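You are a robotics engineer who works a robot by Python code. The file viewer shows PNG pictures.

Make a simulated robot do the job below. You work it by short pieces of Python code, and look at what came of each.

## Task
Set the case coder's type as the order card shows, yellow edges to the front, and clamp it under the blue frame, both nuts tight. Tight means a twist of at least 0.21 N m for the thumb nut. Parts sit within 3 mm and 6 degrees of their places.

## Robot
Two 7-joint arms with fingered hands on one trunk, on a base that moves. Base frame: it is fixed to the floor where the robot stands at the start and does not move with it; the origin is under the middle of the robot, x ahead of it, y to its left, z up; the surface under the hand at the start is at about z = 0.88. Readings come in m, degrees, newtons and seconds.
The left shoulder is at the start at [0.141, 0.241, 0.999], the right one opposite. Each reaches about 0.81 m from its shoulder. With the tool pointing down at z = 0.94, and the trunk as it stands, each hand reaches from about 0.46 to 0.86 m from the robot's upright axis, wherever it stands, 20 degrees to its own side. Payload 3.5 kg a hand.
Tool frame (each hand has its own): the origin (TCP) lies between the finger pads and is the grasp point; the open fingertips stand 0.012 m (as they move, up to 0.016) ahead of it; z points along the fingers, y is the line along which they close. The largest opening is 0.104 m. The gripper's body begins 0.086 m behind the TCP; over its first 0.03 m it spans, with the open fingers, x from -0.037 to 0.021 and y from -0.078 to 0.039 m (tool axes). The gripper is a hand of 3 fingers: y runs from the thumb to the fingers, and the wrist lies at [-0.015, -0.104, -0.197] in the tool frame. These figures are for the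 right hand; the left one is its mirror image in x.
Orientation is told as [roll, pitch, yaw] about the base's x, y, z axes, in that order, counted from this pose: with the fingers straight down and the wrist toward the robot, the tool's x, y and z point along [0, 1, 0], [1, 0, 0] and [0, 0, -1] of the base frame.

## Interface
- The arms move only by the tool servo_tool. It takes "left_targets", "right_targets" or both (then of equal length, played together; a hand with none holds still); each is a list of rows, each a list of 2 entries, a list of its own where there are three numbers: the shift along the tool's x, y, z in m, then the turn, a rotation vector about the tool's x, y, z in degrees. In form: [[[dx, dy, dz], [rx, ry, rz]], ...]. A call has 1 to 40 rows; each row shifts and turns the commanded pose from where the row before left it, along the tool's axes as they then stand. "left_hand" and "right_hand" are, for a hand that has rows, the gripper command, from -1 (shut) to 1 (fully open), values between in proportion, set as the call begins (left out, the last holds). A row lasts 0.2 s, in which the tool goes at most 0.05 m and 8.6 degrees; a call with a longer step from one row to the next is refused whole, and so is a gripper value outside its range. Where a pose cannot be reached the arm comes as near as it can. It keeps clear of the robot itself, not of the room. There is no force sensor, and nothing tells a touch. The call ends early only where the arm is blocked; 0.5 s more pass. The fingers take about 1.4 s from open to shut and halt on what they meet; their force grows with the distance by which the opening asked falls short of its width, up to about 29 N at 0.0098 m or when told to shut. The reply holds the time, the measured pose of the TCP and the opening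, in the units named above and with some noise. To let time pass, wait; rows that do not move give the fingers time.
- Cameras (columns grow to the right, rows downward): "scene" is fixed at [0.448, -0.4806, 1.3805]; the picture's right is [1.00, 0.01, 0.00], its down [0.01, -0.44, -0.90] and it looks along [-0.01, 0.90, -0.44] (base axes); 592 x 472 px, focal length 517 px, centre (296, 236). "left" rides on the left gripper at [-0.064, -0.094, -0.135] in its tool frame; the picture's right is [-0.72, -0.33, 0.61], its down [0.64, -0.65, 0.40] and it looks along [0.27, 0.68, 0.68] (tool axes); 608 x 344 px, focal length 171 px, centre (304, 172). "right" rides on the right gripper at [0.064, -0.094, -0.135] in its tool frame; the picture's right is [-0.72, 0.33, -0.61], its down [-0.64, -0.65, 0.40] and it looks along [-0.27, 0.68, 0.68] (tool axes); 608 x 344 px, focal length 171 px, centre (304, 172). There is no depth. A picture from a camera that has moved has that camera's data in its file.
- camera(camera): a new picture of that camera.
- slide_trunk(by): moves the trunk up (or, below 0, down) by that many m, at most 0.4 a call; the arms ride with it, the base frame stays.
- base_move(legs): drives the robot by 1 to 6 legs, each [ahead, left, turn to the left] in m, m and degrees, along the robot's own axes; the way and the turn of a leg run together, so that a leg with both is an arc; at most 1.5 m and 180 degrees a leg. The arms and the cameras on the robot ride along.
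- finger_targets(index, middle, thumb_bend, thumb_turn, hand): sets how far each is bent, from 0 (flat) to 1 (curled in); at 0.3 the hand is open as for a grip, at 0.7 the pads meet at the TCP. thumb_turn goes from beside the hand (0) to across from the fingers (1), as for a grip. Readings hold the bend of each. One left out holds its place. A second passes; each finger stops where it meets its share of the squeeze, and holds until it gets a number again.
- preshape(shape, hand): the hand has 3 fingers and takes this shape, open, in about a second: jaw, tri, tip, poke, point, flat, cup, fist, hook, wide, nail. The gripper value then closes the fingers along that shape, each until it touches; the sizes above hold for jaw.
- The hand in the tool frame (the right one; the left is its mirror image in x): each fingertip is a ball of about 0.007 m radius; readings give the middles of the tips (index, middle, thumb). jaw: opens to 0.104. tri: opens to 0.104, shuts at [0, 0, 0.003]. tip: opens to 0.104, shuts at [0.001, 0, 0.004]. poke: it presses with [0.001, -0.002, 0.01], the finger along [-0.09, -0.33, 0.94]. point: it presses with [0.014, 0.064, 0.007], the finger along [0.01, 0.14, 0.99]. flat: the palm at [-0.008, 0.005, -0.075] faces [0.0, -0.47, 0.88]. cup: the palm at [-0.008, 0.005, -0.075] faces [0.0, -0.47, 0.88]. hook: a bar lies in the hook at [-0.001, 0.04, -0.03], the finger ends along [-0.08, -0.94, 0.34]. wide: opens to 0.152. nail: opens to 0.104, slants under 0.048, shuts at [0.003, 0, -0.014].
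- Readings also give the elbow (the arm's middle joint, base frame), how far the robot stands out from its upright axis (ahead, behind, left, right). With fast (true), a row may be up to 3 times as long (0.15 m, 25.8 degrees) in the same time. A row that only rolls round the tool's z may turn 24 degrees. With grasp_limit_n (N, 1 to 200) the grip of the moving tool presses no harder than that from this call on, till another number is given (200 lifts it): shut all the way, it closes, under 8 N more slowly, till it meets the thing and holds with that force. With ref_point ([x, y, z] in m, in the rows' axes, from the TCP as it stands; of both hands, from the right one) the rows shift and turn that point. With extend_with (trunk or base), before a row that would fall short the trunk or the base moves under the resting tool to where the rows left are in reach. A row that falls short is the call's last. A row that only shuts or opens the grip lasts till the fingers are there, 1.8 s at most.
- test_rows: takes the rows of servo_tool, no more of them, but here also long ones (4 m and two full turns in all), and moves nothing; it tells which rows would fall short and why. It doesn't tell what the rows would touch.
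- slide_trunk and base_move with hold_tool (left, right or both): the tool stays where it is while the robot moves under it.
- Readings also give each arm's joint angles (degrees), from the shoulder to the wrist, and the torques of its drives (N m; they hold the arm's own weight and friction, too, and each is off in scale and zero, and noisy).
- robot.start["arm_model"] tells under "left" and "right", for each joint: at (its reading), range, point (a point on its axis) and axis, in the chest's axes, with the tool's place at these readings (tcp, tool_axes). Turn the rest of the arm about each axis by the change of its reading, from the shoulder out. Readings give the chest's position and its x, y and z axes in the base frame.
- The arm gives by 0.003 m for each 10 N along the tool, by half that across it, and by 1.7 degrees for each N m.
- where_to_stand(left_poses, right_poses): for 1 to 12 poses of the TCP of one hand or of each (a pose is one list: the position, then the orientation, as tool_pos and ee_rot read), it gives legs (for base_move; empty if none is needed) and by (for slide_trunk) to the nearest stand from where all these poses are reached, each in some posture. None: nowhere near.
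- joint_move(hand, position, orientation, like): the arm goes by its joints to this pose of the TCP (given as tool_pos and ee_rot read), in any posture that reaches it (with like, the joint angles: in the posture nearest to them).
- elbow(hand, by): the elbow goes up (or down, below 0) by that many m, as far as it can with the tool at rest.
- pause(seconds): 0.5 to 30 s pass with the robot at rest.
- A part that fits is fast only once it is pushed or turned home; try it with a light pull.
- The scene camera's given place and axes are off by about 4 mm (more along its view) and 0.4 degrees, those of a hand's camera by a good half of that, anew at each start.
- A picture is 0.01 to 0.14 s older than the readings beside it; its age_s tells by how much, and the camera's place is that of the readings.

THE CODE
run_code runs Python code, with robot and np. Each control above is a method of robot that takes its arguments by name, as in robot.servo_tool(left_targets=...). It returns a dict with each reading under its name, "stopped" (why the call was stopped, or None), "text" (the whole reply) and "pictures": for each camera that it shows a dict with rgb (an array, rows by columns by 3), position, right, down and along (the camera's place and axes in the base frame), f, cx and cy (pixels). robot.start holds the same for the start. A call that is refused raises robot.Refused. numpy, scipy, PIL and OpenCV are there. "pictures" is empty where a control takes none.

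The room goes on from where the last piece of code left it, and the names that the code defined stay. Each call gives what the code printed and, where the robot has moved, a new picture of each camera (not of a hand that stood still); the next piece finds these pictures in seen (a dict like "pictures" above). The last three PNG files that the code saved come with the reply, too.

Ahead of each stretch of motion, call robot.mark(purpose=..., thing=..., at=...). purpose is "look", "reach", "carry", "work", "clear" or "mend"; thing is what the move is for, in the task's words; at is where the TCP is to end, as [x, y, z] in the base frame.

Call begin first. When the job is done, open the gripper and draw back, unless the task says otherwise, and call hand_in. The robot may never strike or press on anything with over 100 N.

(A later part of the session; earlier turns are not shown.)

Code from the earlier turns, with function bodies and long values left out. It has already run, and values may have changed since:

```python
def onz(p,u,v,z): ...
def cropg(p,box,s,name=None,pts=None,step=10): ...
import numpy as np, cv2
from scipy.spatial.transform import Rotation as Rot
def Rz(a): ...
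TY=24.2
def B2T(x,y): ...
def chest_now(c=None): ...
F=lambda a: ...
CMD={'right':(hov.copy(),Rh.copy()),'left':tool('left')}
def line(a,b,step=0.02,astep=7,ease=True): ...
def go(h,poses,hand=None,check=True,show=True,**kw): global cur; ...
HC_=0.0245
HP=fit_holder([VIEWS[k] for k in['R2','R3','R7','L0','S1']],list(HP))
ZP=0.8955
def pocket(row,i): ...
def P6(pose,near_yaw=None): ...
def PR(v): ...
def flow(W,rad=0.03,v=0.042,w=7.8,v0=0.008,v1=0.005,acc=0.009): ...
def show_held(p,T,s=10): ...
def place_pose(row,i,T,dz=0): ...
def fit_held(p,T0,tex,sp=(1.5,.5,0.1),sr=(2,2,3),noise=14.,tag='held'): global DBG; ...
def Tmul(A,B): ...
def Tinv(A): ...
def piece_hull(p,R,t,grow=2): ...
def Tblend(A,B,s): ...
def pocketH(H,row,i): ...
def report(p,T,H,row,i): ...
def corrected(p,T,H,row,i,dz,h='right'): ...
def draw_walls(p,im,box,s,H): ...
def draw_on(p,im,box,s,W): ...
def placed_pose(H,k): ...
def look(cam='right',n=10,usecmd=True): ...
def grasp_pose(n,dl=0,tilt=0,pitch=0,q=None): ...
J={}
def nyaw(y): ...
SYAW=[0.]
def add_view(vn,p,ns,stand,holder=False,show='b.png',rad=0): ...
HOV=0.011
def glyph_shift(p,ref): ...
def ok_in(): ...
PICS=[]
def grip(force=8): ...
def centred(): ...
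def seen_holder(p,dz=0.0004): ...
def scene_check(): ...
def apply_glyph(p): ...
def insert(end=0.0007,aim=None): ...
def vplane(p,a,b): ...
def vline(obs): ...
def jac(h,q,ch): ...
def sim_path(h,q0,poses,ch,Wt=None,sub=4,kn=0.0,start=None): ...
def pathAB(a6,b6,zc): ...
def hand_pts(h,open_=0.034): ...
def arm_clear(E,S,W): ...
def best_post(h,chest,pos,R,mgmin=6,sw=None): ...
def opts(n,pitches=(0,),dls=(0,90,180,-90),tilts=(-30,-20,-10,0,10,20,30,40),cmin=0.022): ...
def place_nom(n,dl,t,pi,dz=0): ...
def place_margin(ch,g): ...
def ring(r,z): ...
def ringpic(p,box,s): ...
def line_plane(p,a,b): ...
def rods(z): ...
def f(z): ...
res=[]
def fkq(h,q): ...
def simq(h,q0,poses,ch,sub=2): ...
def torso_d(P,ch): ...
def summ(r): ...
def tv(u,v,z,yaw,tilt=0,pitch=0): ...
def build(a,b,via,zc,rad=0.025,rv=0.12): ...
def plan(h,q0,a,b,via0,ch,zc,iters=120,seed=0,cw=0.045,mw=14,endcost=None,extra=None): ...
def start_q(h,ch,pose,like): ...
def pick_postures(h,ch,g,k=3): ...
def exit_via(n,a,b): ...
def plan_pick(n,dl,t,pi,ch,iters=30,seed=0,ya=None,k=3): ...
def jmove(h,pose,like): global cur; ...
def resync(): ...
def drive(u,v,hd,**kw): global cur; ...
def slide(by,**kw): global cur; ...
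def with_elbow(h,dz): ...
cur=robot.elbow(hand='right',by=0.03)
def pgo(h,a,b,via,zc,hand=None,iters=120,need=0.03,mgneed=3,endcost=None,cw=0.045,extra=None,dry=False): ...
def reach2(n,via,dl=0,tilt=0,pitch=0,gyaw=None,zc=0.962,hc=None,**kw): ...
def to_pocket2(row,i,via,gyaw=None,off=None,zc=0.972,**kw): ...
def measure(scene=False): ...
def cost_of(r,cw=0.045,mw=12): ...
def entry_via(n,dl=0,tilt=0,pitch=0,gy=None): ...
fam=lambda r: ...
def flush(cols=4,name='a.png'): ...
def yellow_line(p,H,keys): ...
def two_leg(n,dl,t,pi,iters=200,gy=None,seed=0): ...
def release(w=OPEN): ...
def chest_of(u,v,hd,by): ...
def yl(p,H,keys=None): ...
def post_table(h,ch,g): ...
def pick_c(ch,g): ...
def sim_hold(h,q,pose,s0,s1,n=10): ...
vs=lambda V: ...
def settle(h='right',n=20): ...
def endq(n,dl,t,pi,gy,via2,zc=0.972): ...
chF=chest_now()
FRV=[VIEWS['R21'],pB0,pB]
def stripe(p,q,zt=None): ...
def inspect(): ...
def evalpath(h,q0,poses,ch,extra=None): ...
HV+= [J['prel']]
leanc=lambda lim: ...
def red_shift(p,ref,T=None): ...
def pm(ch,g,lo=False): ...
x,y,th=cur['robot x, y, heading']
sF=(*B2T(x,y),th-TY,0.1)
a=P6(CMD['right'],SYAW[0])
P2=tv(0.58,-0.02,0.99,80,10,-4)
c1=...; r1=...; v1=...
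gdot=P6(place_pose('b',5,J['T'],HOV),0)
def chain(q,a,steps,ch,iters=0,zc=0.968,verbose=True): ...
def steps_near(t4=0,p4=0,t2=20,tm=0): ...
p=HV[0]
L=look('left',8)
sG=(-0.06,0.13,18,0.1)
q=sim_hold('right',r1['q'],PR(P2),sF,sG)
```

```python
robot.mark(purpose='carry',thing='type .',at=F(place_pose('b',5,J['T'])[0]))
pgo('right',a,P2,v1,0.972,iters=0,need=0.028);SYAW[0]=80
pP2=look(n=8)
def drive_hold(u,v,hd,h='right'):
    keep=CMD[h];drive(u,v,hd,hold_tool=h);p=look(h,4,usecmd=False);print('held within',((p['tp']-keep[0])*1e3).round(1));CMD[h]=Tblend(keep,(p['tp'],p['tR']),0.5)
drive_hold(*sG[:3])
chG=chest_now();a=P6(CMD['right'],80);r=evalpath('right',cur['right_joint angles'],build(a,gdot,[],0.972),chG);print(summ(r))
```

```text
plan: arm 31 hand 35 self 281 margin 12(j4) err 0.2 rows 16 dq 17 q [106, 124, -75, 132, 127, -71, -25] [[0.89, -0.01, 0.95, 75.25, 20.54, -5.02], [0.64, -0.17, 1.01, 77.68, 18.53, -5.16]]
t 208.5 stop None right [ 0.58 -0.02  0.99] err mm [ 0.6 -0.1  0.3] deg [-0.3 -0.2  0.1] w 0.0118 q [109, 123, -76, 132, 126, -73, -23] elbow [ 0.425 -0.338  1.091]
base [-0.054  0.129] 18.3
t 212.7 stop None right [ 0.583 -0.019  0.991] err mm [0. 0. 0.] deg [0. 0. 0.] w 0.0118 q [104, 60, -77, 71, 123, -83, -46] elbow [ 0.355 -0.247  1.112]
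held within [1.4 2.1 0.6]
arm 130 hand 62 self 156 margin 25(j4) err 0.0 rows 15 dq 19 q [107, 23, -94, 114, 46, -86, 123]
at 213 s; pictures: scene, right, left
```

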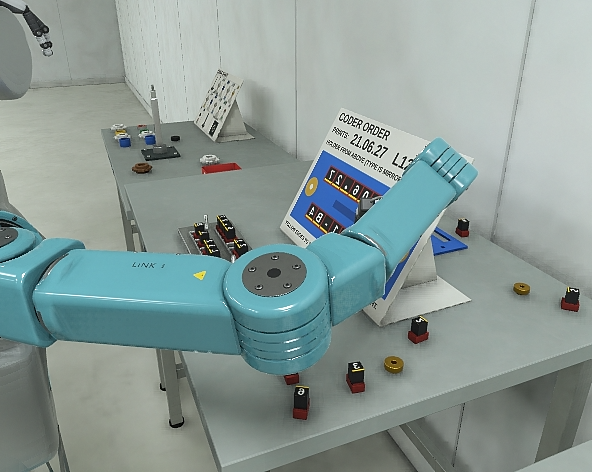

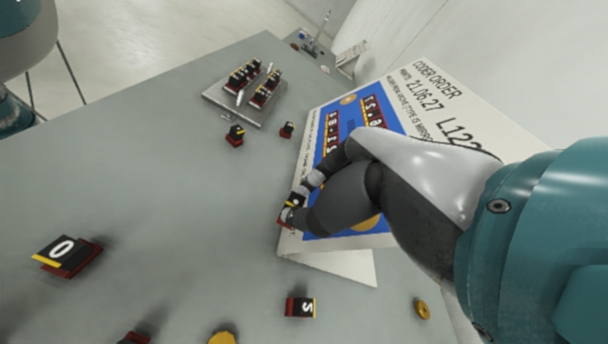

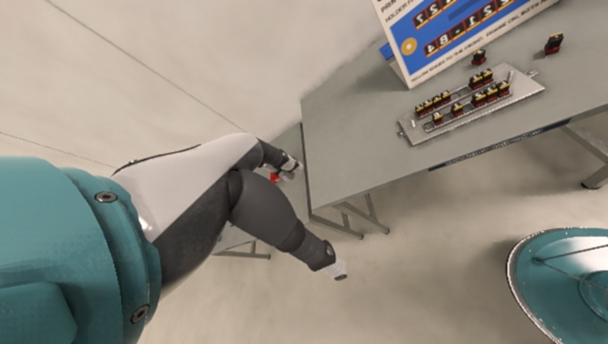

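```python
to_pocket2('b',5,[],gyaw=0,off=[0,0.001,0.0013],iters=0)
def big(p,H,T,bx=(245,175,320,250)):
    W=Tmul((p['tp'],p['tR']),T);PICS.append(cropg(p,bx,8));PICS.append(draw_on(p,draw_walls(p,cropg(p,bx,8),bx,8,H),bx,8,W))
PICS.pop();big(J['p'],J['H'],J['T']);print(red_shift(J['p'],J['p1'],J['Tg']));flush()
```

```text
plan: arm 130 hand 62 self 156 margin 25(j4) err 0.0 rows 15 dq 19 q [107, 23, -94, 114, 46, -87, 123] []
t 216.2 stop None right [0.476 0.291 0.934] err mm [ 1.   0.8 -1.1] deg [-0.1 -0.2 -0.1] w 0.0118 q [107, 23, -94, 114, 46, -87, 122] elbow [ 0.414 -0.061  1.114]
glyph moved (tool mm) [-0.03 -0.11 -0.02] match 0.99
holder seen - map: mm [-0.86  0.2   0.22] yaw -0.05
foot - pocket (back,left,up) mm [ 1.16  1.14 11.74] turn [-0. -0.  0.]
(array([ 0.97, -0.3 ,  0.  ]), array([ 0.28, -0.17,  0.1 ]))
at 216 s; pictures: scene, right, a.png
```

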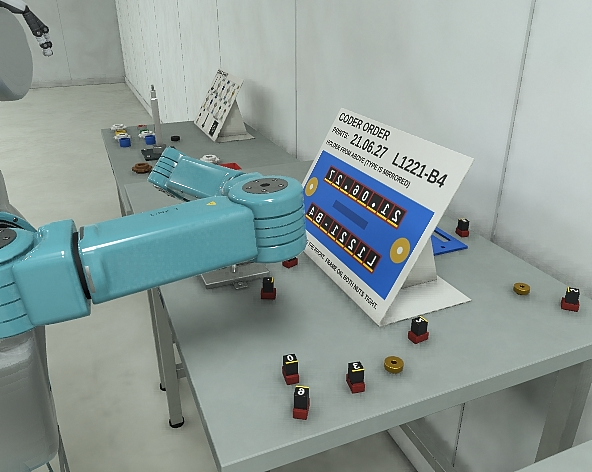

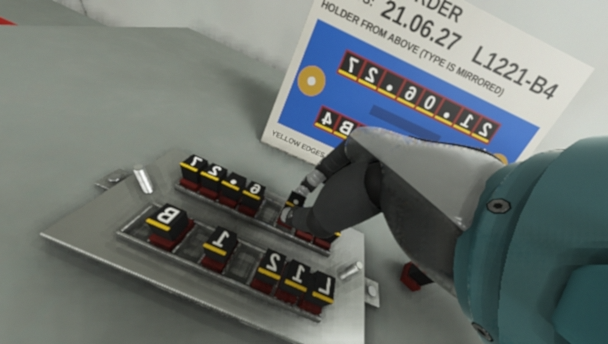

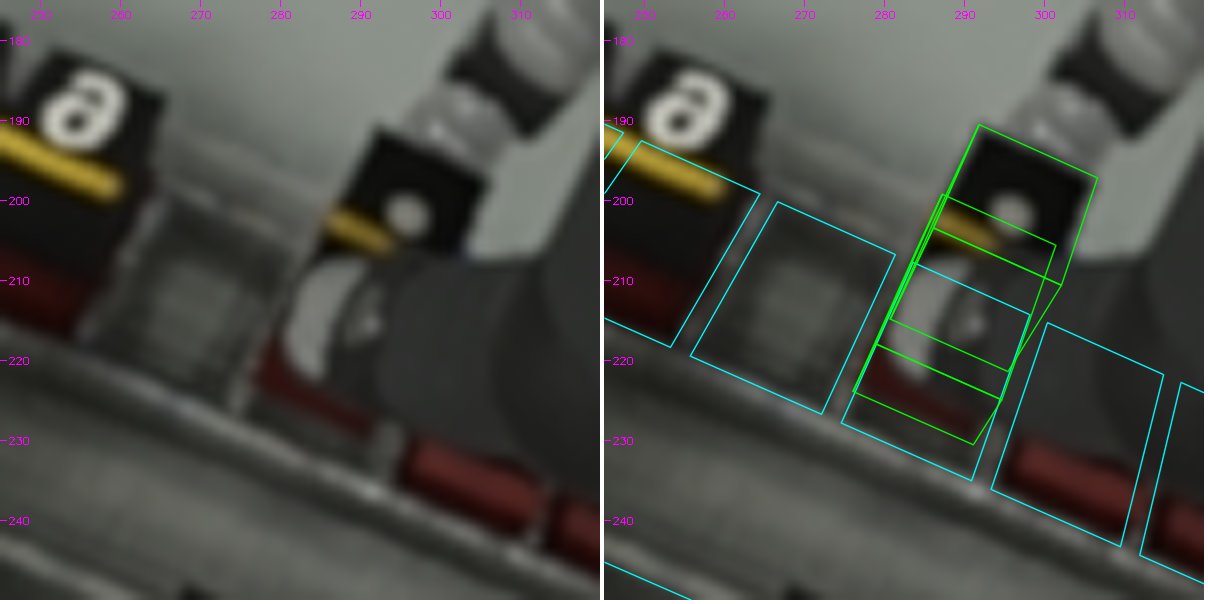

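```python
HV.append(J['p'])
insert(0.0004,aim=[0,0,0])
if ok_in(): release(0.032)
flush()
```

```text
t 217.5 stop None right [0.474 0.291 0.924] err mm [-0.6  1.2  0.9] deg [-0.2 -0.3  0. ] w 0.0118 q [106, 23, -94, 114, 44, -87, 123] elbow [ 0.417 -0.061  1.112]
holder seen - map: mm [-0.61  0.59 -0.31] yaw -0.08
foot - pocket (back,left,up) mm [-0.4  -0.44  1.32] turn [-0.  -0.   0.1]
glyph shift since hover [ 1.   0.  -0.3]
released: glyph shift [ 0.99  0.3  -0.5 ] yellow edge {('b', 5): [1.3, 0.1, -1.6, 14.9]}
at 219 s; pictures: scene, right, a.png
```

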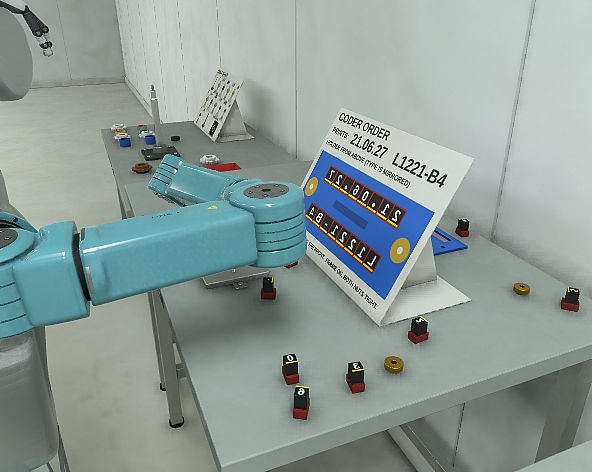

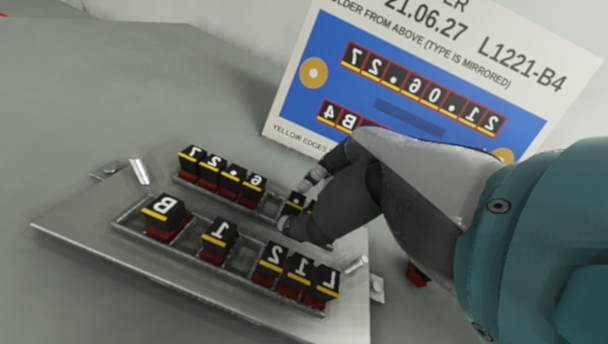

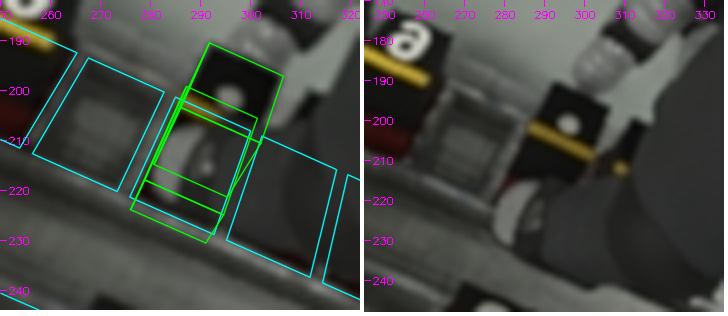

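```python
HV.append(J['prel'])
reach2('0',[],0,0,0,zc=0.966,iters=0)
if centred():
    grip();to_pocket2('b',4,[],gyaw=0,off=[-0.0008,0.0003,0.001],iters=0);PICS.pop();big(J['p'],J['H'],J['T'])
flush()
```

```text
plan: arm 116 hand 113 self 153 margin 12(j4) err 0.0 rows 17 dq 16 q [109, 97, -94, 120, 116, -65, -46] []
t 222.8 stop None right [ 0.432 -0.091  0.912] err mm [ 0.9 -0.5 -0.3] deg [ 0.1 -0.1 -0.1] w 0.0308 q [103, 97, -89, 119, 116, -64, -46] elbow [ 0.202 -0.356  1.103]
piece 0 seen - map [-0.2 -0.2  1. ] | off grip point [ 0.3  0.1 -0.3] yaw 1.0 e 3.0 stripe (np.float64(1.0), np.float64(-7.62))
width 0.0124 [[0.0006, 0.0105, 0.004], [-0.0084, -0.0032, -0.0534], [-0.0002, -0.0168, 0.003]]
open change [-0.12  0.12  0.11 -0.07 -0.48  0.48] sd [0.06 0.09 0.09 0.26 0.22 0.38] grip pt [ 0.42 -1.13  4.83] foot [ 0.23 -1.11 29.33] rms 3.4
held change [ 0.05 -0.37  0.08  0.1   0.46 -1.95] sd [0.06 0.09 0.1  0.32 0.23 0.5 ] grip pt [ 0.47 -1.55  4.91] foot [ 0.48 -1.57 29.41] rms 4.0
turn in grip [ 0.1  0.5 -2. ]
held grip pt [ 0.59 -1.67  4.8 ] foot [ 0.72 -1.71 29.3 ]
plan: arm 122 hand 107 self 162 margin 11(j4) err 0.0 rows 16 dq 19 q [109, 6, -92, 90, 61, -98, 103] []
t 228.0 stop None right [0.478 0.313 0.935] err mm [1.6 0.9 0.2] deg [ 0.3 -0.3 -0.1] w 0.0126 q [112, 6, -96, 90, 63, -95, 104] elbow [0.4   0.028 1.148]
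glyph moved (tool mm) [ 5.67  0.66 -0.03] match 0.59
holder seen - map: mm [-1.11  1.    0.33] yaw 0.05
foot - pocket (back,left,up) mm [ 0.57 -0.57 11.35] turn [ 0.  -0.1 -0.1]
at 231 s; pictures: scene, right, a.png
```

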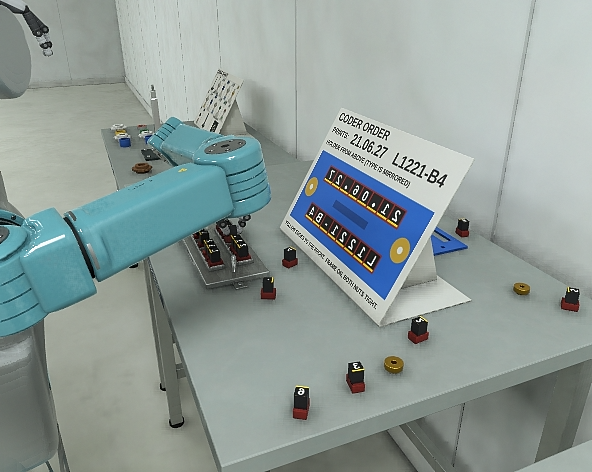

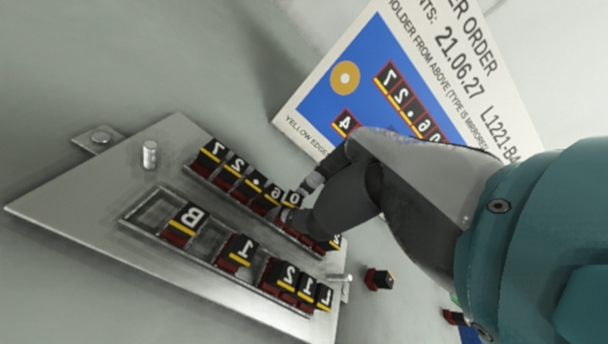

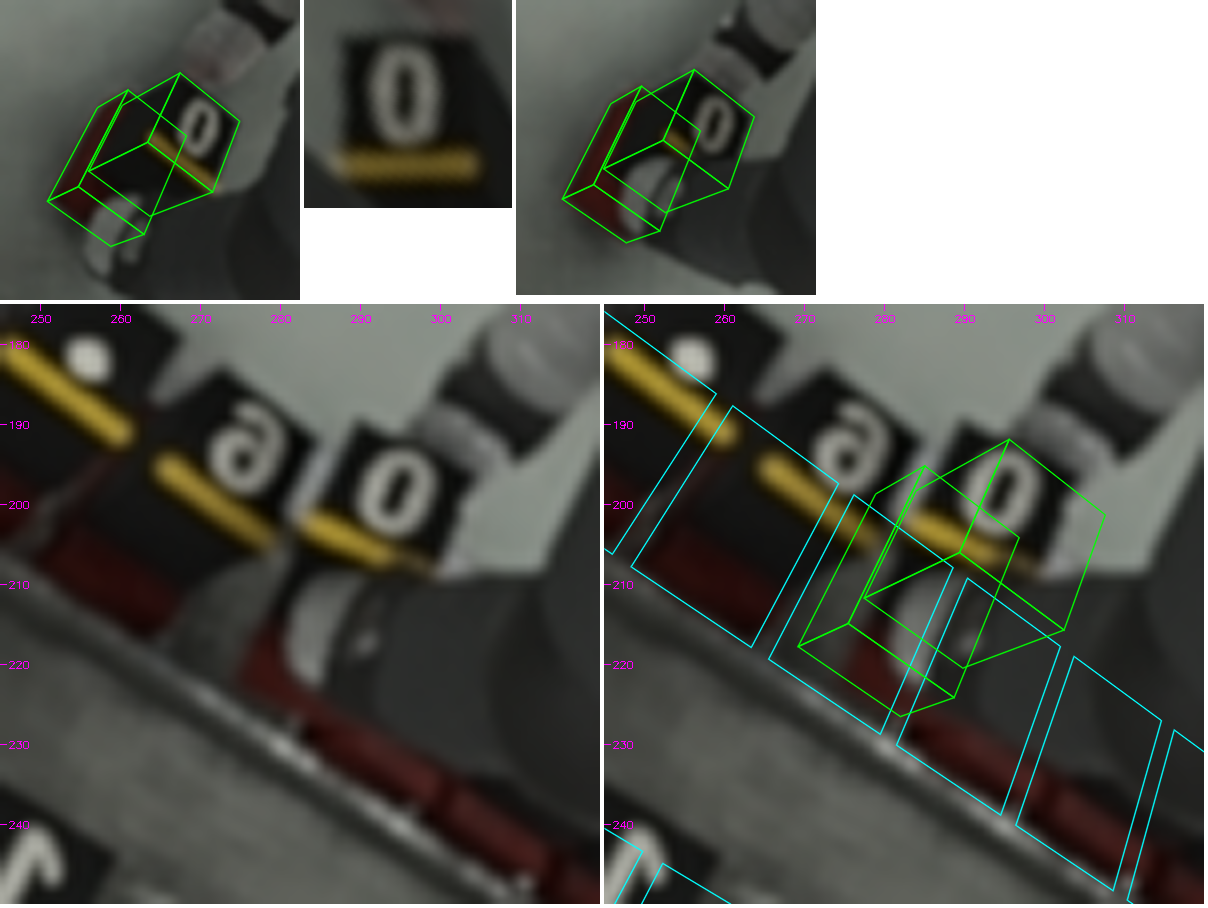

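```python
p=look(n=12);S=look('scene',12);L=look('left',12)
PICS.append(cropg(p,(235,165,350,265),6));PICS.append(cropg(S,(175,195,285,295),6));PICS.append(cropg(L,(420,60,530,140),8));flush()
print(glyph_shift(p,J['p']),cur['right_width'],cur['right_fingertips'])
a0=P6(grasp_pose('0'),82);g=place_pose('b',4,J['Tg'],HOV);g=(g[0]+Rz(HP['yaw'])@[-0.0008,0.0003,0.001],g[1])
for P_,R_ in build(a0,P6(g,0),[],0.972):
    ft=P_+R_@J['Tg'][0];print(((ft-[HP['x'],HP['y'],ZP])@Rz(HP['yaw'])*1e3).round(1),round(P6((P_,R_))[3]))
```

```text
[1.  0.1 0. ] 0.0126 [[0.0022, 0.0083, 0.003], [-0.0083, -0.0023, -0.0586], [0.0012, -0.0155, 0.0021]]
[ -10.2 -416.6    2. ] 82
[ -10.2 -416.6   23.4] 82
[  -8.9 -402.5   47.7] 79
[  -5.9 -367.7   49.3] 71
[  -2.5 -330.4   49.3] 64
[   0.8 -293.1   49.3] 56
[   4.2 -255.8   49.3] 48
[   7.6 -218.5   49.3] 40
[  11.  -181.2   49.3] 32
[  14.5 -143.8   49.3] 25
[  17.9 -106.5   49.3] 17
[ 21.5 -69.3  49.3] 9
[ 24.5 -36.8  49.3] 2
[ 26.7 -14.1  39.4] -2
[ 27.  -10.7  21.5] -3
[ 27.  -10.7  12. ] -3
at 231 s; pictures: a.png
```

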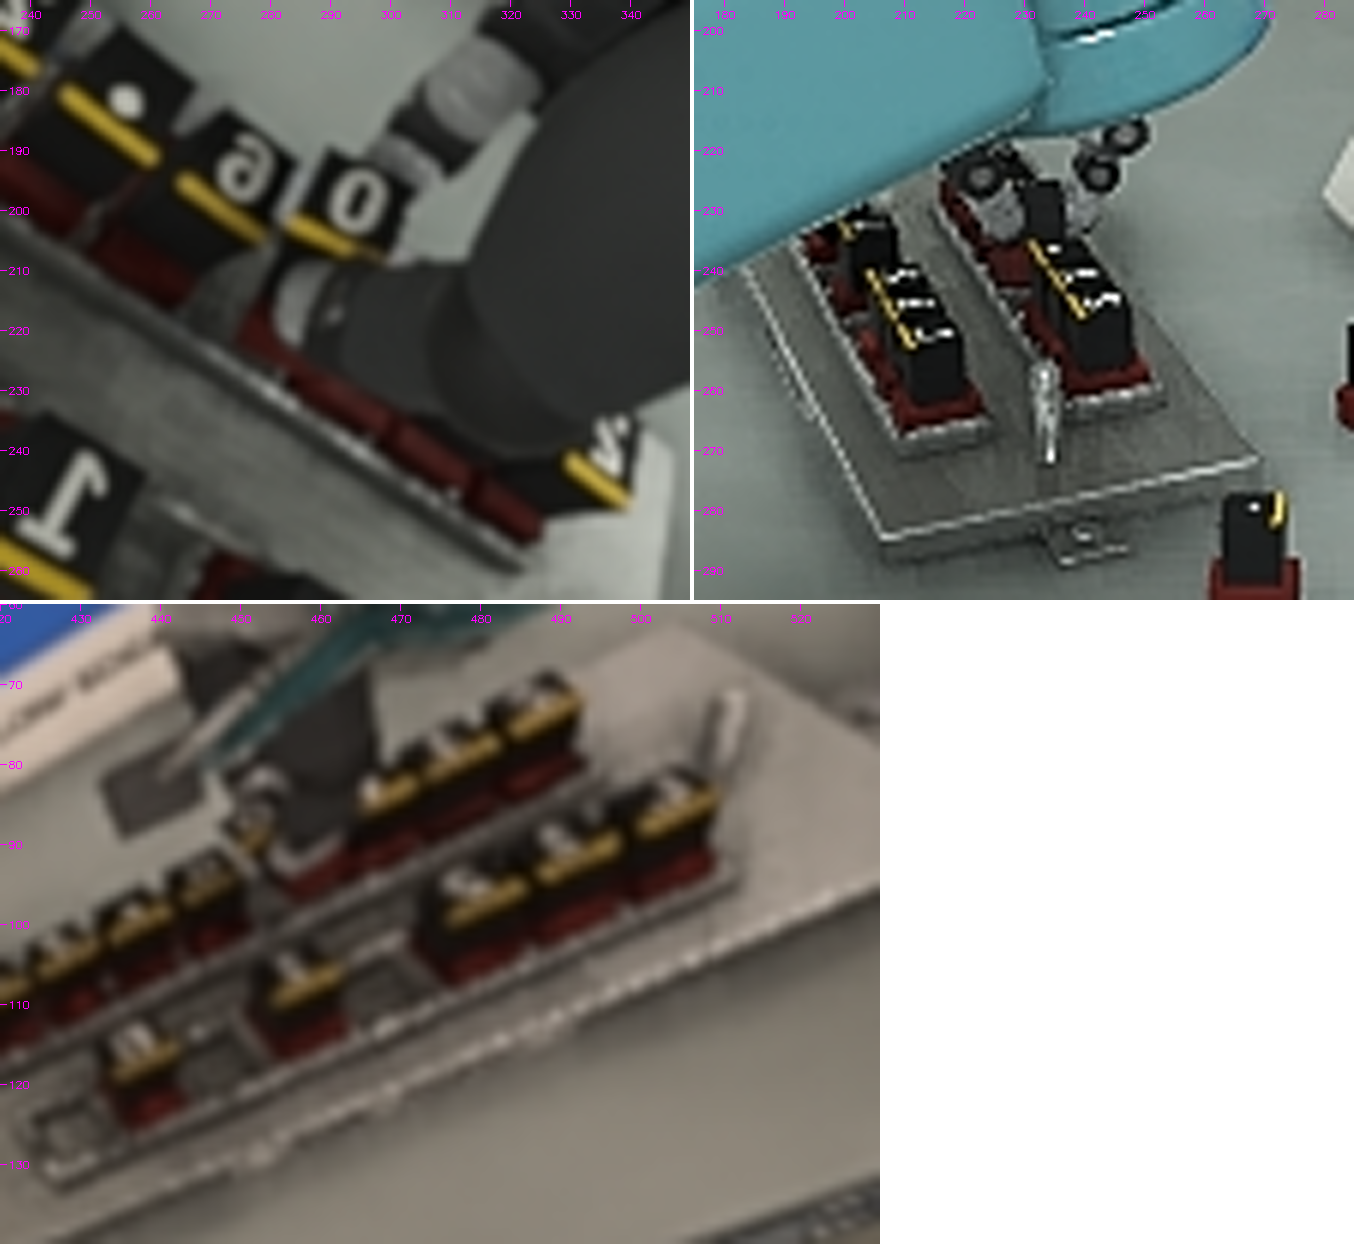

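```python
H=J['H'];Tg=J['Tg'];c=np.array([0,0,HC_]);gp_=Tg[0]+Tg[1]@c
m=np.ones((344,608))
for k in [('b',3)]:
    R_,t_=placed_pose(H,k);m=m*(1-piece_hull(p,R_,t_,0))
pm_={**p,'mask':m}
res=[]
for ang in (-15,-22,-30):
    R=Rot.from_rotvec([0,np.radians(ang),0]).as_matrix()@Tg[1];T0=(gp_+[0.002,0,0]-R@c,R)
    Tn=fit_held(pm_,T0,J['tex'],sp=(3,1,1.5),sr=(4,15,6));res.append(Tn);print(np.degrees(Rot.from_matrix(Tn[1]@Tg[1].T).as_rotvec()).round(1));PICS.append(show_held(p,Tn,7))
PICS.append(DBG);flush()
```

```text
Traceback (most recent call last):
  File "code131", line 5, in <module>
    R_,t_=placed_pose(H,k);m=m*(1-piece_hull(p,R_,t_,0))
                                  ~~~~~~~~~~^^^^^^^^^^^
  File "code42", line 16, in piece_hull
    V=np.array([[a*l/2,b*D['bw']/2,c] for l,cs in[(D['bl'],(0,D['bh'])),(D['sl'],(D['H'],))] for c in cs for a in(-1,1) for b in(-1,1)])@R.T+t
      ~~~~~~~~~~~~~~~~~~~~~~~~~~~~~~~~~~~~~~~~~~~~~~~~~~~~~~~~~~~~~~~~~~~~~~~~~~~~~~~~~~~~~~~~~~~~~~~~~~~~~~~~~~~~~~~~~~~~~~~~~~~~~~~~~~~~~~^~
ValueError: operands could not be broadcast together with shapes (12,) (3,3)
at 231 s; pictures: none, as the robot has not moved
```

```python
t_,R_=placed_pose(H,('b',3));m=1-piece_hull(p,R_,t_,0)
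pm_={**p,'mask':m}
res=[]
for ang in (-15,-22,-30):
    R=Rot.from_rotvec([0,np.radians(ang),0]).as_matrix()@Tg[1];T0=(gp_+[0.002,0,0]-R@c,R)
    Tn=fit_held(pm_,T0,J['tex'],sp=(3,1,1.5),sr=(4,15,6));res.append(Tn);print(np.degrees(Rot.from_matrix(Tn[1]@Tg[1].T).as_rotvec()).round(1));PICS.append(show_held(p,Tn,7))
PICS.append(DBG);flush()
```

```text
held change [-0.26  2.33  1.99 -0.89 -7.2   0.02] sd [0.09 0.13 0.18 0.39 0.33 0.35] grip pt [2.33 0.66 6.79] foot [-6.8   0.98 29.53] rms 7.6
[ -0.9 -22.2   0.1]
held change [-0.27  2.38  2.05 -1.04 -0.13 -0.04] sd [0.09 0.12 0.18 0.39 0.31 0.34] grip pt [2.32 0.71 6.85] foot [-6.79  1.09 29.59] rms 7.6
[ -1.  -22.1   0.2]
held change [-1.83  4.78  4.45 -4.55  4.58  0.63] sd [0.09 0.11 0.16 0.43 0.31 0.29] grip pt [0.75 3.11 9.26] foot [-9.65  4.68 31.38] rms 8.3
[ -4.3 -25.4   1.8]
at 231 s; pictures: a.png
```

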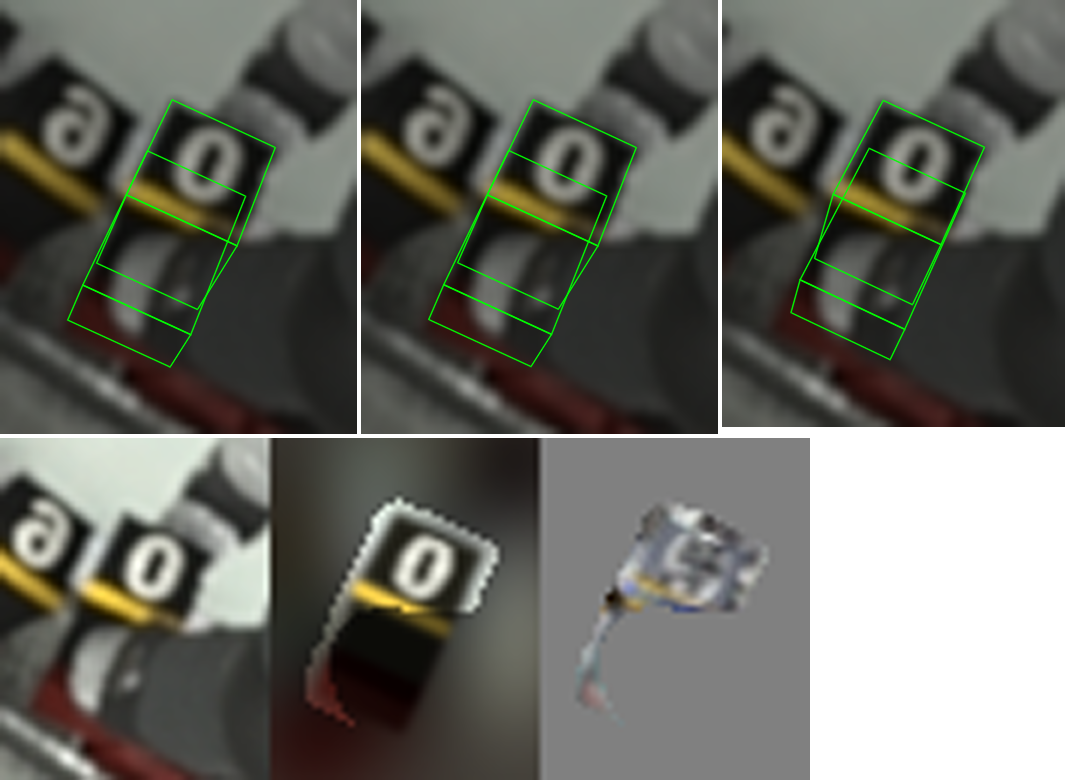

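```python
Tn=res[0];gp_=Tn[0]+Tn[1]@c;oc=p['tR'].T@(p['position']-p['tp']);d=gp_-oc;d/=np.linalg.norm(d);s=(-0.0019-gp_[1])/d[1];T0=(Tn[0]+s*d,Tn[1])
Tn=fit_held(pm_,T0,J['tex'],sp=(2,0.03,2),sr=(0.3,10,1));print(np.degrees(Rot.from_matrix(Tn[1]@Tg[1].T).as_rotvec()).round(1))
J['T']=Tn;J['Tg']=Tn;J['p1']=p;report(p,Tn,H,'b',4)
g=corrected(p,Tn,H,'b',4,0.0135);print(P6(g,0),P6(CMD['right'],0))
path=line(CMD['right'],g,0.01,7)
for P_,R_ in path:
    Wp=Tmul(Tmul((p['tp'],p['tR']),Tmul(Tinv(CMD['right']),(P_,R_))),Tn);V=np.array([[0,sy*.00875,z] for sy in(-1,1) for z in(0,.013)])@Wp[1].T+Wp[0]
    print((((V-pocketH(H,'b',4))@Rz(H['yaw']))[:,1:]*1e3).round(1).tolist())
robot.mark(purpose='mend',thing='type 0',at=F(g[0]))
go('right',path);measure();PICS.pop();big(J['p'],J['H'],J['T'])
S=look('scene',12);L=look('left',12);PICS.append(cropg(S,(190,205,270,275),6));PICS.append(cropg(L,(430,65,500,125),8));flush()
```

```text
held change [-0.19  0.02  0.36  0.46 -0.2   0.61] sd [0.06 0.03 0.08 0.23 0.36 0.31] grip pt [ 3.73 -1.88  3.37] foot [-5.49 -1.84 26.07] rms 7.7
[ -0.3 -22.4   0.6]
foot - pocket (back,left,up) mm [ 0.18 -6.76 14.61] turn [-22.4   0.4  -0.8]
[ 0.3071  0.4773  0.9338 -2.4796 22.0493  0.2269] [ 0.306   0.4807  0.9347 -3.1572 -0.3101 -0.0857]
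[[-14.3, 17.3], [-9.8, 29.5], [2.2, 11.3], [6.6, 23.5]]
[[-12.9, 15.9], [-9.6, 28.5], [4.1, 11.6], [7.3, 24.2]]
[[-11.0, 14.6], [-9.3, 27.5], [6.3, 12.2], [8.1, 25.1]]
[[-9.4, 13.8], [-8.9, 26.8], [8.0, 13.1], [8.6, 26.1]]
[[-8.7, 13.5], [-8.7, 26.5], [8.7, 13.5], [8.7, 26.5]]
t 232.5 stop None right [0.476 0.31  0.932] err mm [-0.2  0.9 -2.2] deg [-0.2 -0.1  0.1] w 0.0119 q [107, 20, -93, 108, 52, -82, 119] elbow [ 0.415 -0.049  1.119]
glyph moved (tool mm) [ 0.2  -0.25  0.08] match 0.99
holder seen - map: mm [-0.21  0.4   0.52] yaw -0.04
foot - pocket (back,left,up) mm [-1.17  0.85 13.03] turn [-0.1  0.1  0.1]
at 232 s; pictures: scene, right, a.png
```

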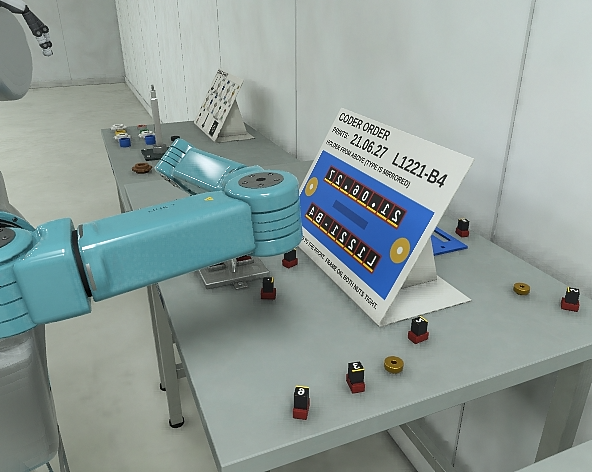

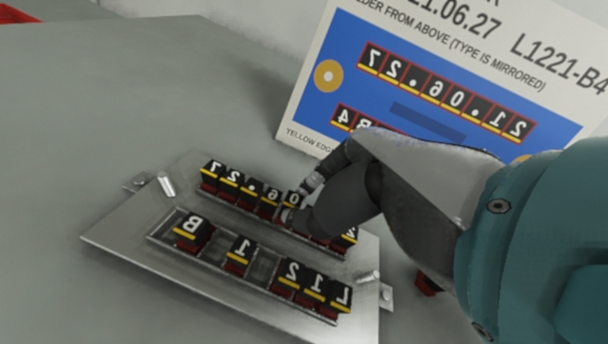

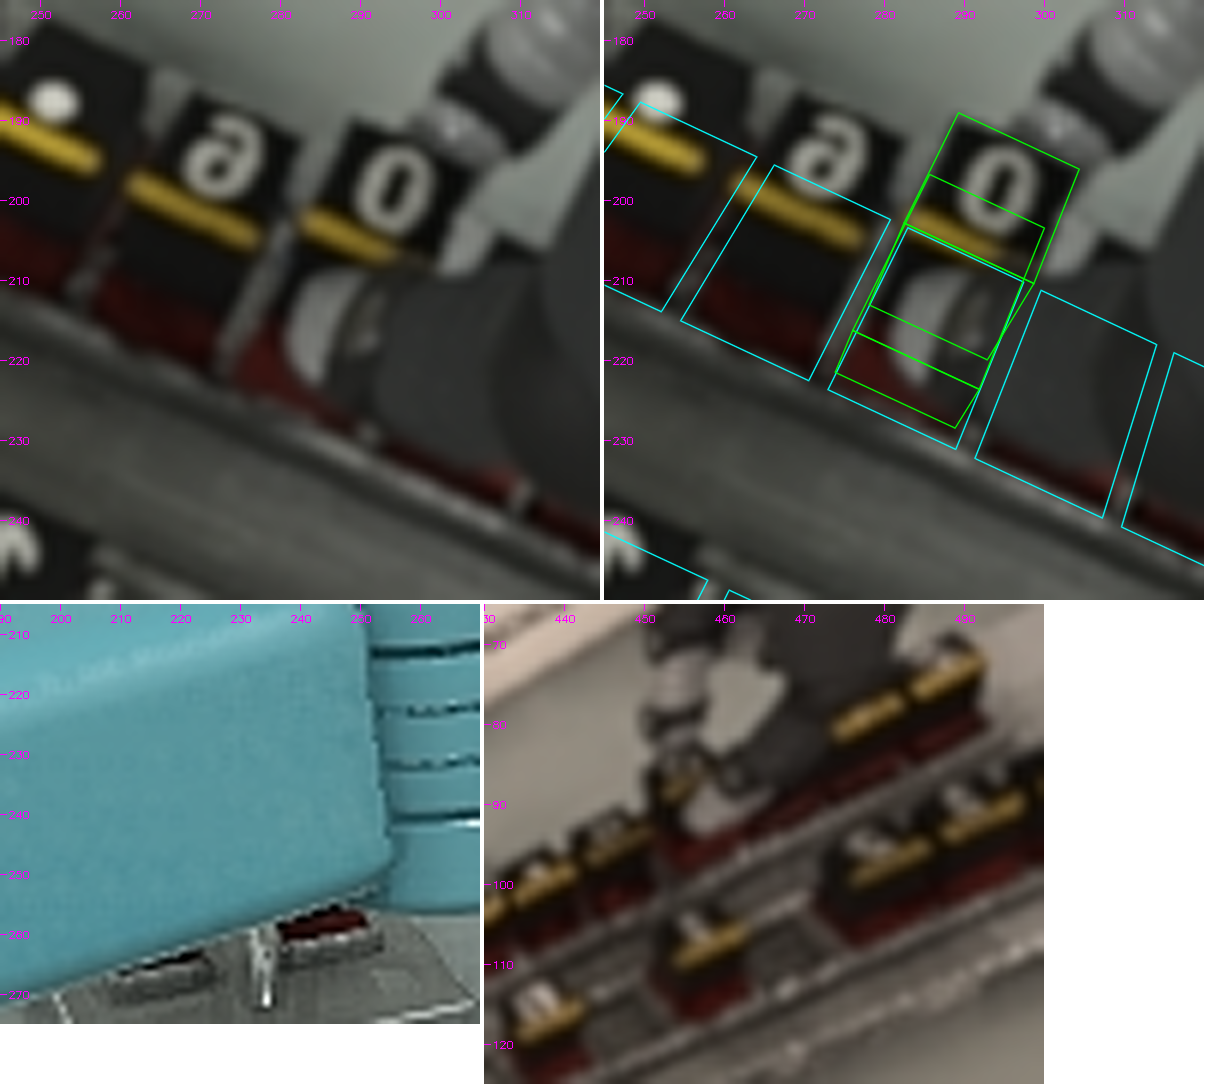

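```python
p,H=J['p'],J['H'];t_,R_=placed_pose(H,('b',3));m=1-piece_hull(p,R_,t_,0)
Tn=fit_held({**p,'mask':m},J['T'],J['tex'],sp=(2,0.03,2),sr=(1.5,10,1));report(p,Tn,H,'b',4)
J['T']=Tblend(J['T'],Tn,0.6);report(p,J['T'],H,'b',4)
robot.mark(purpose='carry',thing='type 0',at=F(place_pose('b',4,J['T'])[0]))
insert(0.0006,aim=[0.0002,0,0])
if ok_in(): release(0.032)
L=look('left',12);PICS.append(cropg(L,(430,65,500,125),8));flush()
```

```text
held change [-0.26  0.01  0.5   1.67 -0.4  -0.7 ] sd [0.06 0.03 0.09 0.33 0.35 0.35] grip pt [ 3.63 -2.07  3.93] foot [-5.74 -2.57 26.56] rms 6.9
foot - pocket (back,left,up) mm [-1.71  0.64 12.48] turn [-0.5  1.4  1.4]
foot - pocket (back,left,up) mm [-1.49  0.72 12.7 ] turn [-0.3  0.9  0.9]
t 233.9 stop None right [0.478 0.31  0.92 ] err mm [ 0.5  1.3 -1.9] deg [ 0.  -0.1  0.1] w 0.0111 q [106, 21, -94, 109, 48, -82, 121] elbow [ 0.412 -0.049  1.109]
holder seen - map: mm [-1.25  0.67  0.61] yaw -0.08
foot - pocket (back,left,up) mm [ 1.51 -0.28  0.56] turn [ 0.1 -0.   0. ]
glyph shift since hover [0.99 0.1  0.6 ]
released: glyph shift [ 0.99 -0.6   0.  ] yellow edge {('b', 4): [0.9, 0.1, 0.3, 14.3]}
at 236 s; pictures: scene, right, a.png
```

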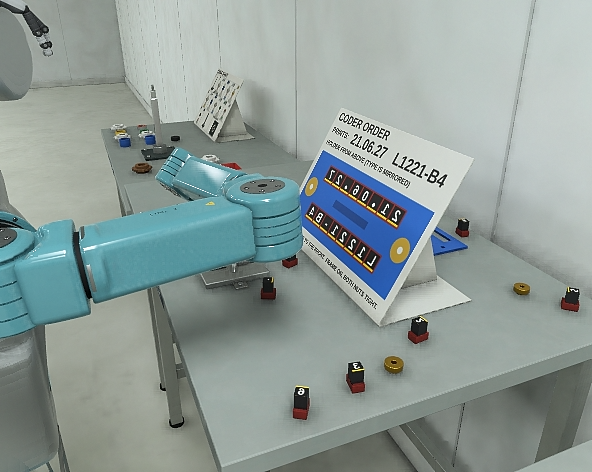

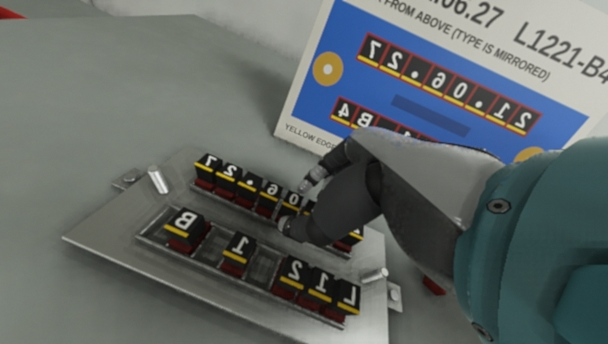

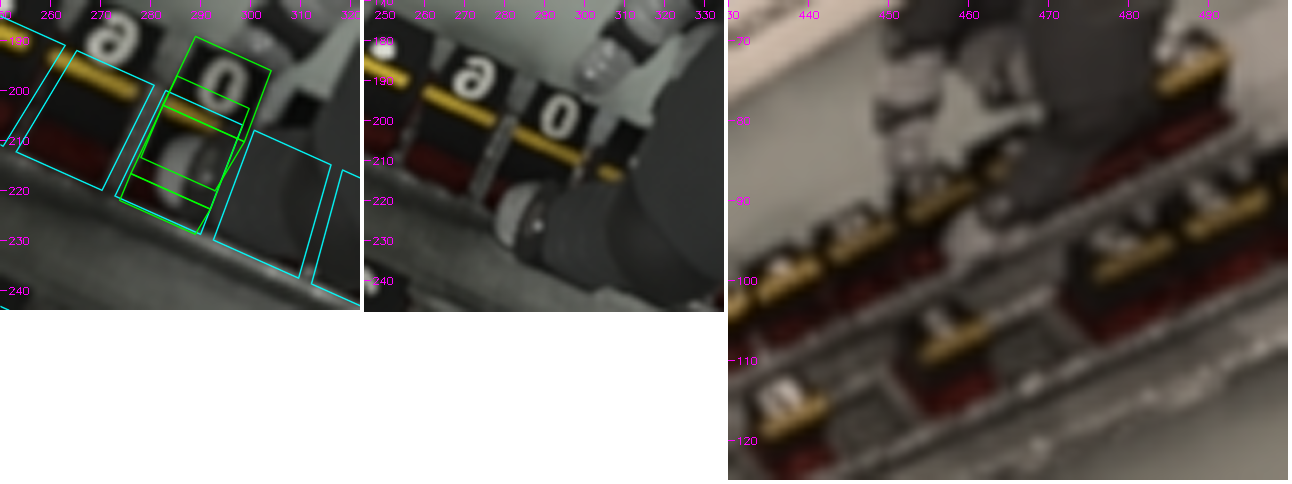

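```python
HV.append(J['prel'])
build0=build
def build(a,b,via,zc,rad=0.025,rv=0.12):
    d=(np.r_[b[:2],0]-[HP['x'],HP['y'],0])@Rz(HP['yaw'])
    if not(abs(d[0])<0.06 and abs(d[1])<0.1 and b[2]<0.945): return build0(a,b,via,zc,rad,rv)
    zt=0.990;a1=a.copy();a1[2]=max(zc,a[2]);b1=b.copy();b1[2]=zt;b2=b.copy();b2[2]=0.964;W=[a];rr=[]
    if a1[2]-a[2]>.002: W.append(a1);rr.append(rad)
    for x in via: x=np.array(x);x[2]=max(x[2],zc);W.append(x);rr.append(rv)
    W.append(b1);rr.append(0.022)
    out=flow(W+[b2],rad=rr+[0],v1=0.007,acc=0.008)
    for s in (0.4,0.78,1): out.append(PR(b2+(b-b2)*s))
    return out
a0=P6(grasp_pose('-'),151);g=place_nom('-',0,0,0,HOV)
for P_,R_ in build(a0,P6(g,0),[],0.972)[-9:]: print(((P_+R_@[0,-.0013,.0295]-pocket('f',2))@Rz(HP['yaw'])*1e3).round(1),round(P6((P_,R_))[3]))
reach2('-',[],0,0,0,zc=0.968,iters=0)
if centred(): grip()
flush()
```

```text
[  8.8 -34.   64.5] 21
[  5.8 -22.5  65.4] 13
[  3.3 -13.   65.7] 7
[ 1.4 -5.6 62.4] 2
[ 0.1 -0.7 51.6] -1
[ 0.  -0.2 41.1] -1
[ 0.  -0.2 29. ] -1
[ 0.  -0.2 17.6] -1
[ 0.  -0.2 11. ] -1
plan: arm 94 hand 91 self 171 margin 14(j6) err 0.0 rows 25 dq 13 q [96, 37, -76, 78, 120, -98, -87] []
t 241.0 stop None right [0.478 0.125 0.911] err mm [-0.6  0.2 -0.9] deg [-0.3  0.   0. ] w 0.0323 q [94, 36, -75, 77, 118, -98, -87] elbow [ 0.406 -0.133  1.07 ]
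piece - seen - map [-1.2  0.9  3.4] | off grip point [-0.6  1.3 -0.4] yaw 3.4 e 4.2 stripe (np.float64(1.7), np.float64(-7.63))
width 0.0131 [[0.0014, 0.0116, 0.0036], [-0.0089, -0.0041, -0.0521], [0.0006, -0.0152, 0.0037]]
open change [-0.17  0.28  0.2  -0.47 -0.54  1.  ] sd [0.05 0.06 0.07 0.19 0.18 0.27] grip pt [-0.59  0.33  4.82] foot [-0.86  0.53 29.31] rms 5.4
held change [-0.29  0.56  0.07 -0.5   0.39 -0.01] sd [0.06 0.08 0.09 0.21 0.18 0.4 ] grip pt [-0.87 -0.47  4.89] foot [-0.98 -0.05 29.38] rms 4.5
turn in grip [-0.5  0.4 -0. ]
held grip pt [-0.7  -0.75  4.69] foot [-0.64 -0.61 29.19]
at 243 s; pictures: scene, right, a.png
```

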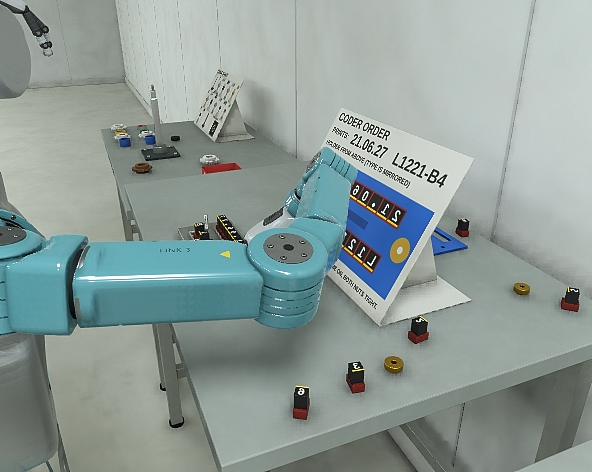

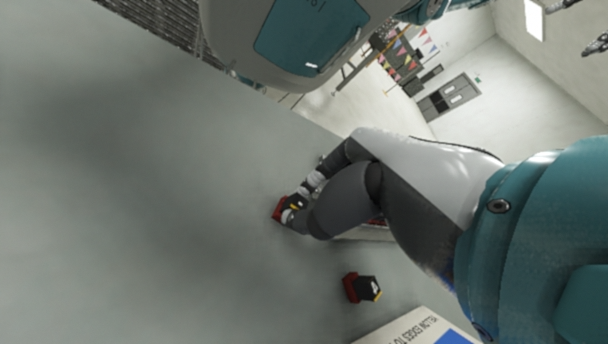

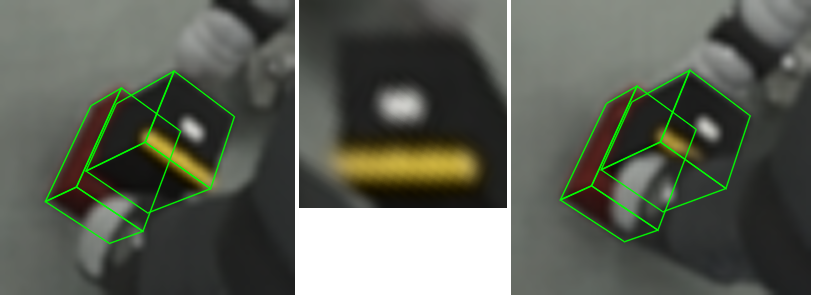

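```python
add_view('R31',J['p0'],['4'],'G',show=None)
to_pocket2('f',2,[],gyaw=0,off=[-0.0008,0.0008,0.001],iters=0,zc=0.976);PICS.pop();big(J['p'],J['H'],J['T']);print(red_shift(J['p'],J['p1'],J['Tg']))
flush()
```

```text
R31 4 [-1.2  1.1 -0.8] e 3.3
plan: arm 97 hand 97 self 142 margin 13(j6) err 0.0 rows 28 dq 12 q [113, -5, -96, 85, 67, -98, 111] []
t 248.6 stop None right [0.422 0.359 0.931] err mm [ 1.9  0.5 -3.2] deg [-0.  -0.   0.1] w 0.0134 q [112, -5, -95, 85, 66, -99, 111] elbow [0.375 0.079 1.149]
glyph moved (tool mm) [ 0.82  0.01 -0.  ] match 0.98
holder seen - map: mm [-0.73  1.09  0.34] yaw -0.47
foot - pocket (back,left,up) mm [ 0.11  0.13 10.38] turn [-0.   0.   0.5]
(array([ 0.59, -1.3 ,  1.6 ]), array([ 0.52, -2.51,  0.01]))
at 249 s; pictures: scene, right, a.png
```

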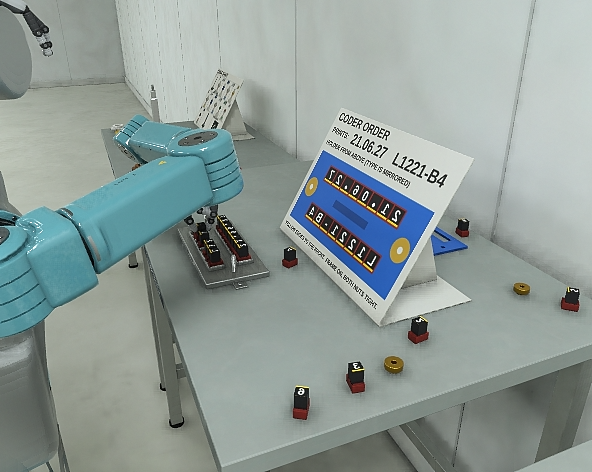

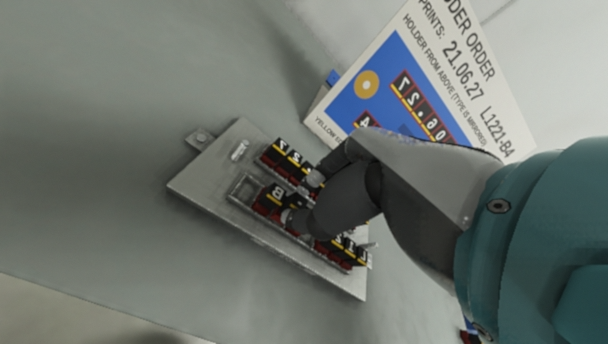

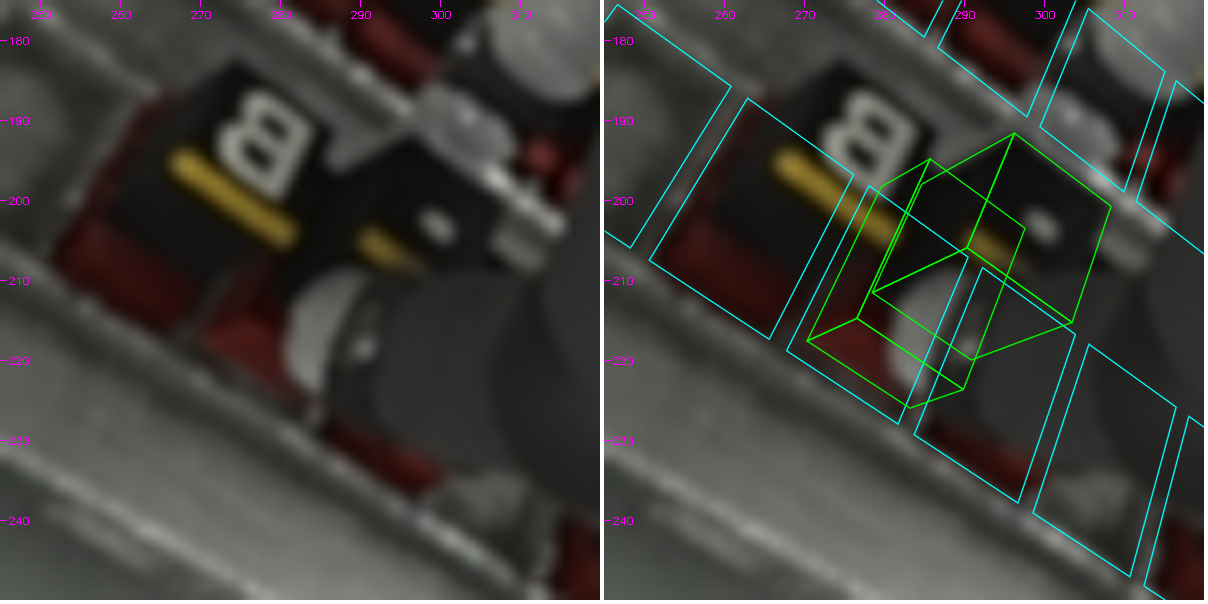

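```python
insert(0.0004,aim=[0,0,0])
if ok_in(): release(0.030)
L=look('left',12);PICS.append(cropg(L,(405,65,500,135),6));flush()
```

```text
t 249.9 stop None right [0.422 0.358 0.923] err mm [ 1.8 -0.4 -1.8] deg [-0.  -0.1  0. ] w 0.0134 q [111, -5, -96, 85, 65, -99, 112] elbow [0.375 0.082 1.141]
holder seen - map: mm [-0.38  1.39  0.38] yaw -0.45
foot - pocket (back,left,up) mm [-0.19 -0.46  0.83] turn [-0. -0. -0.]
glyph shift since hover [ 1.  -0.1 -0.1]
released: glyph shift [0.99 0.2  0.1 ] yellow edge {('f', 2): [0.3, 0.9, -0.7, 15.1]}
at 251 s; pictures: scene, right, a.png
```

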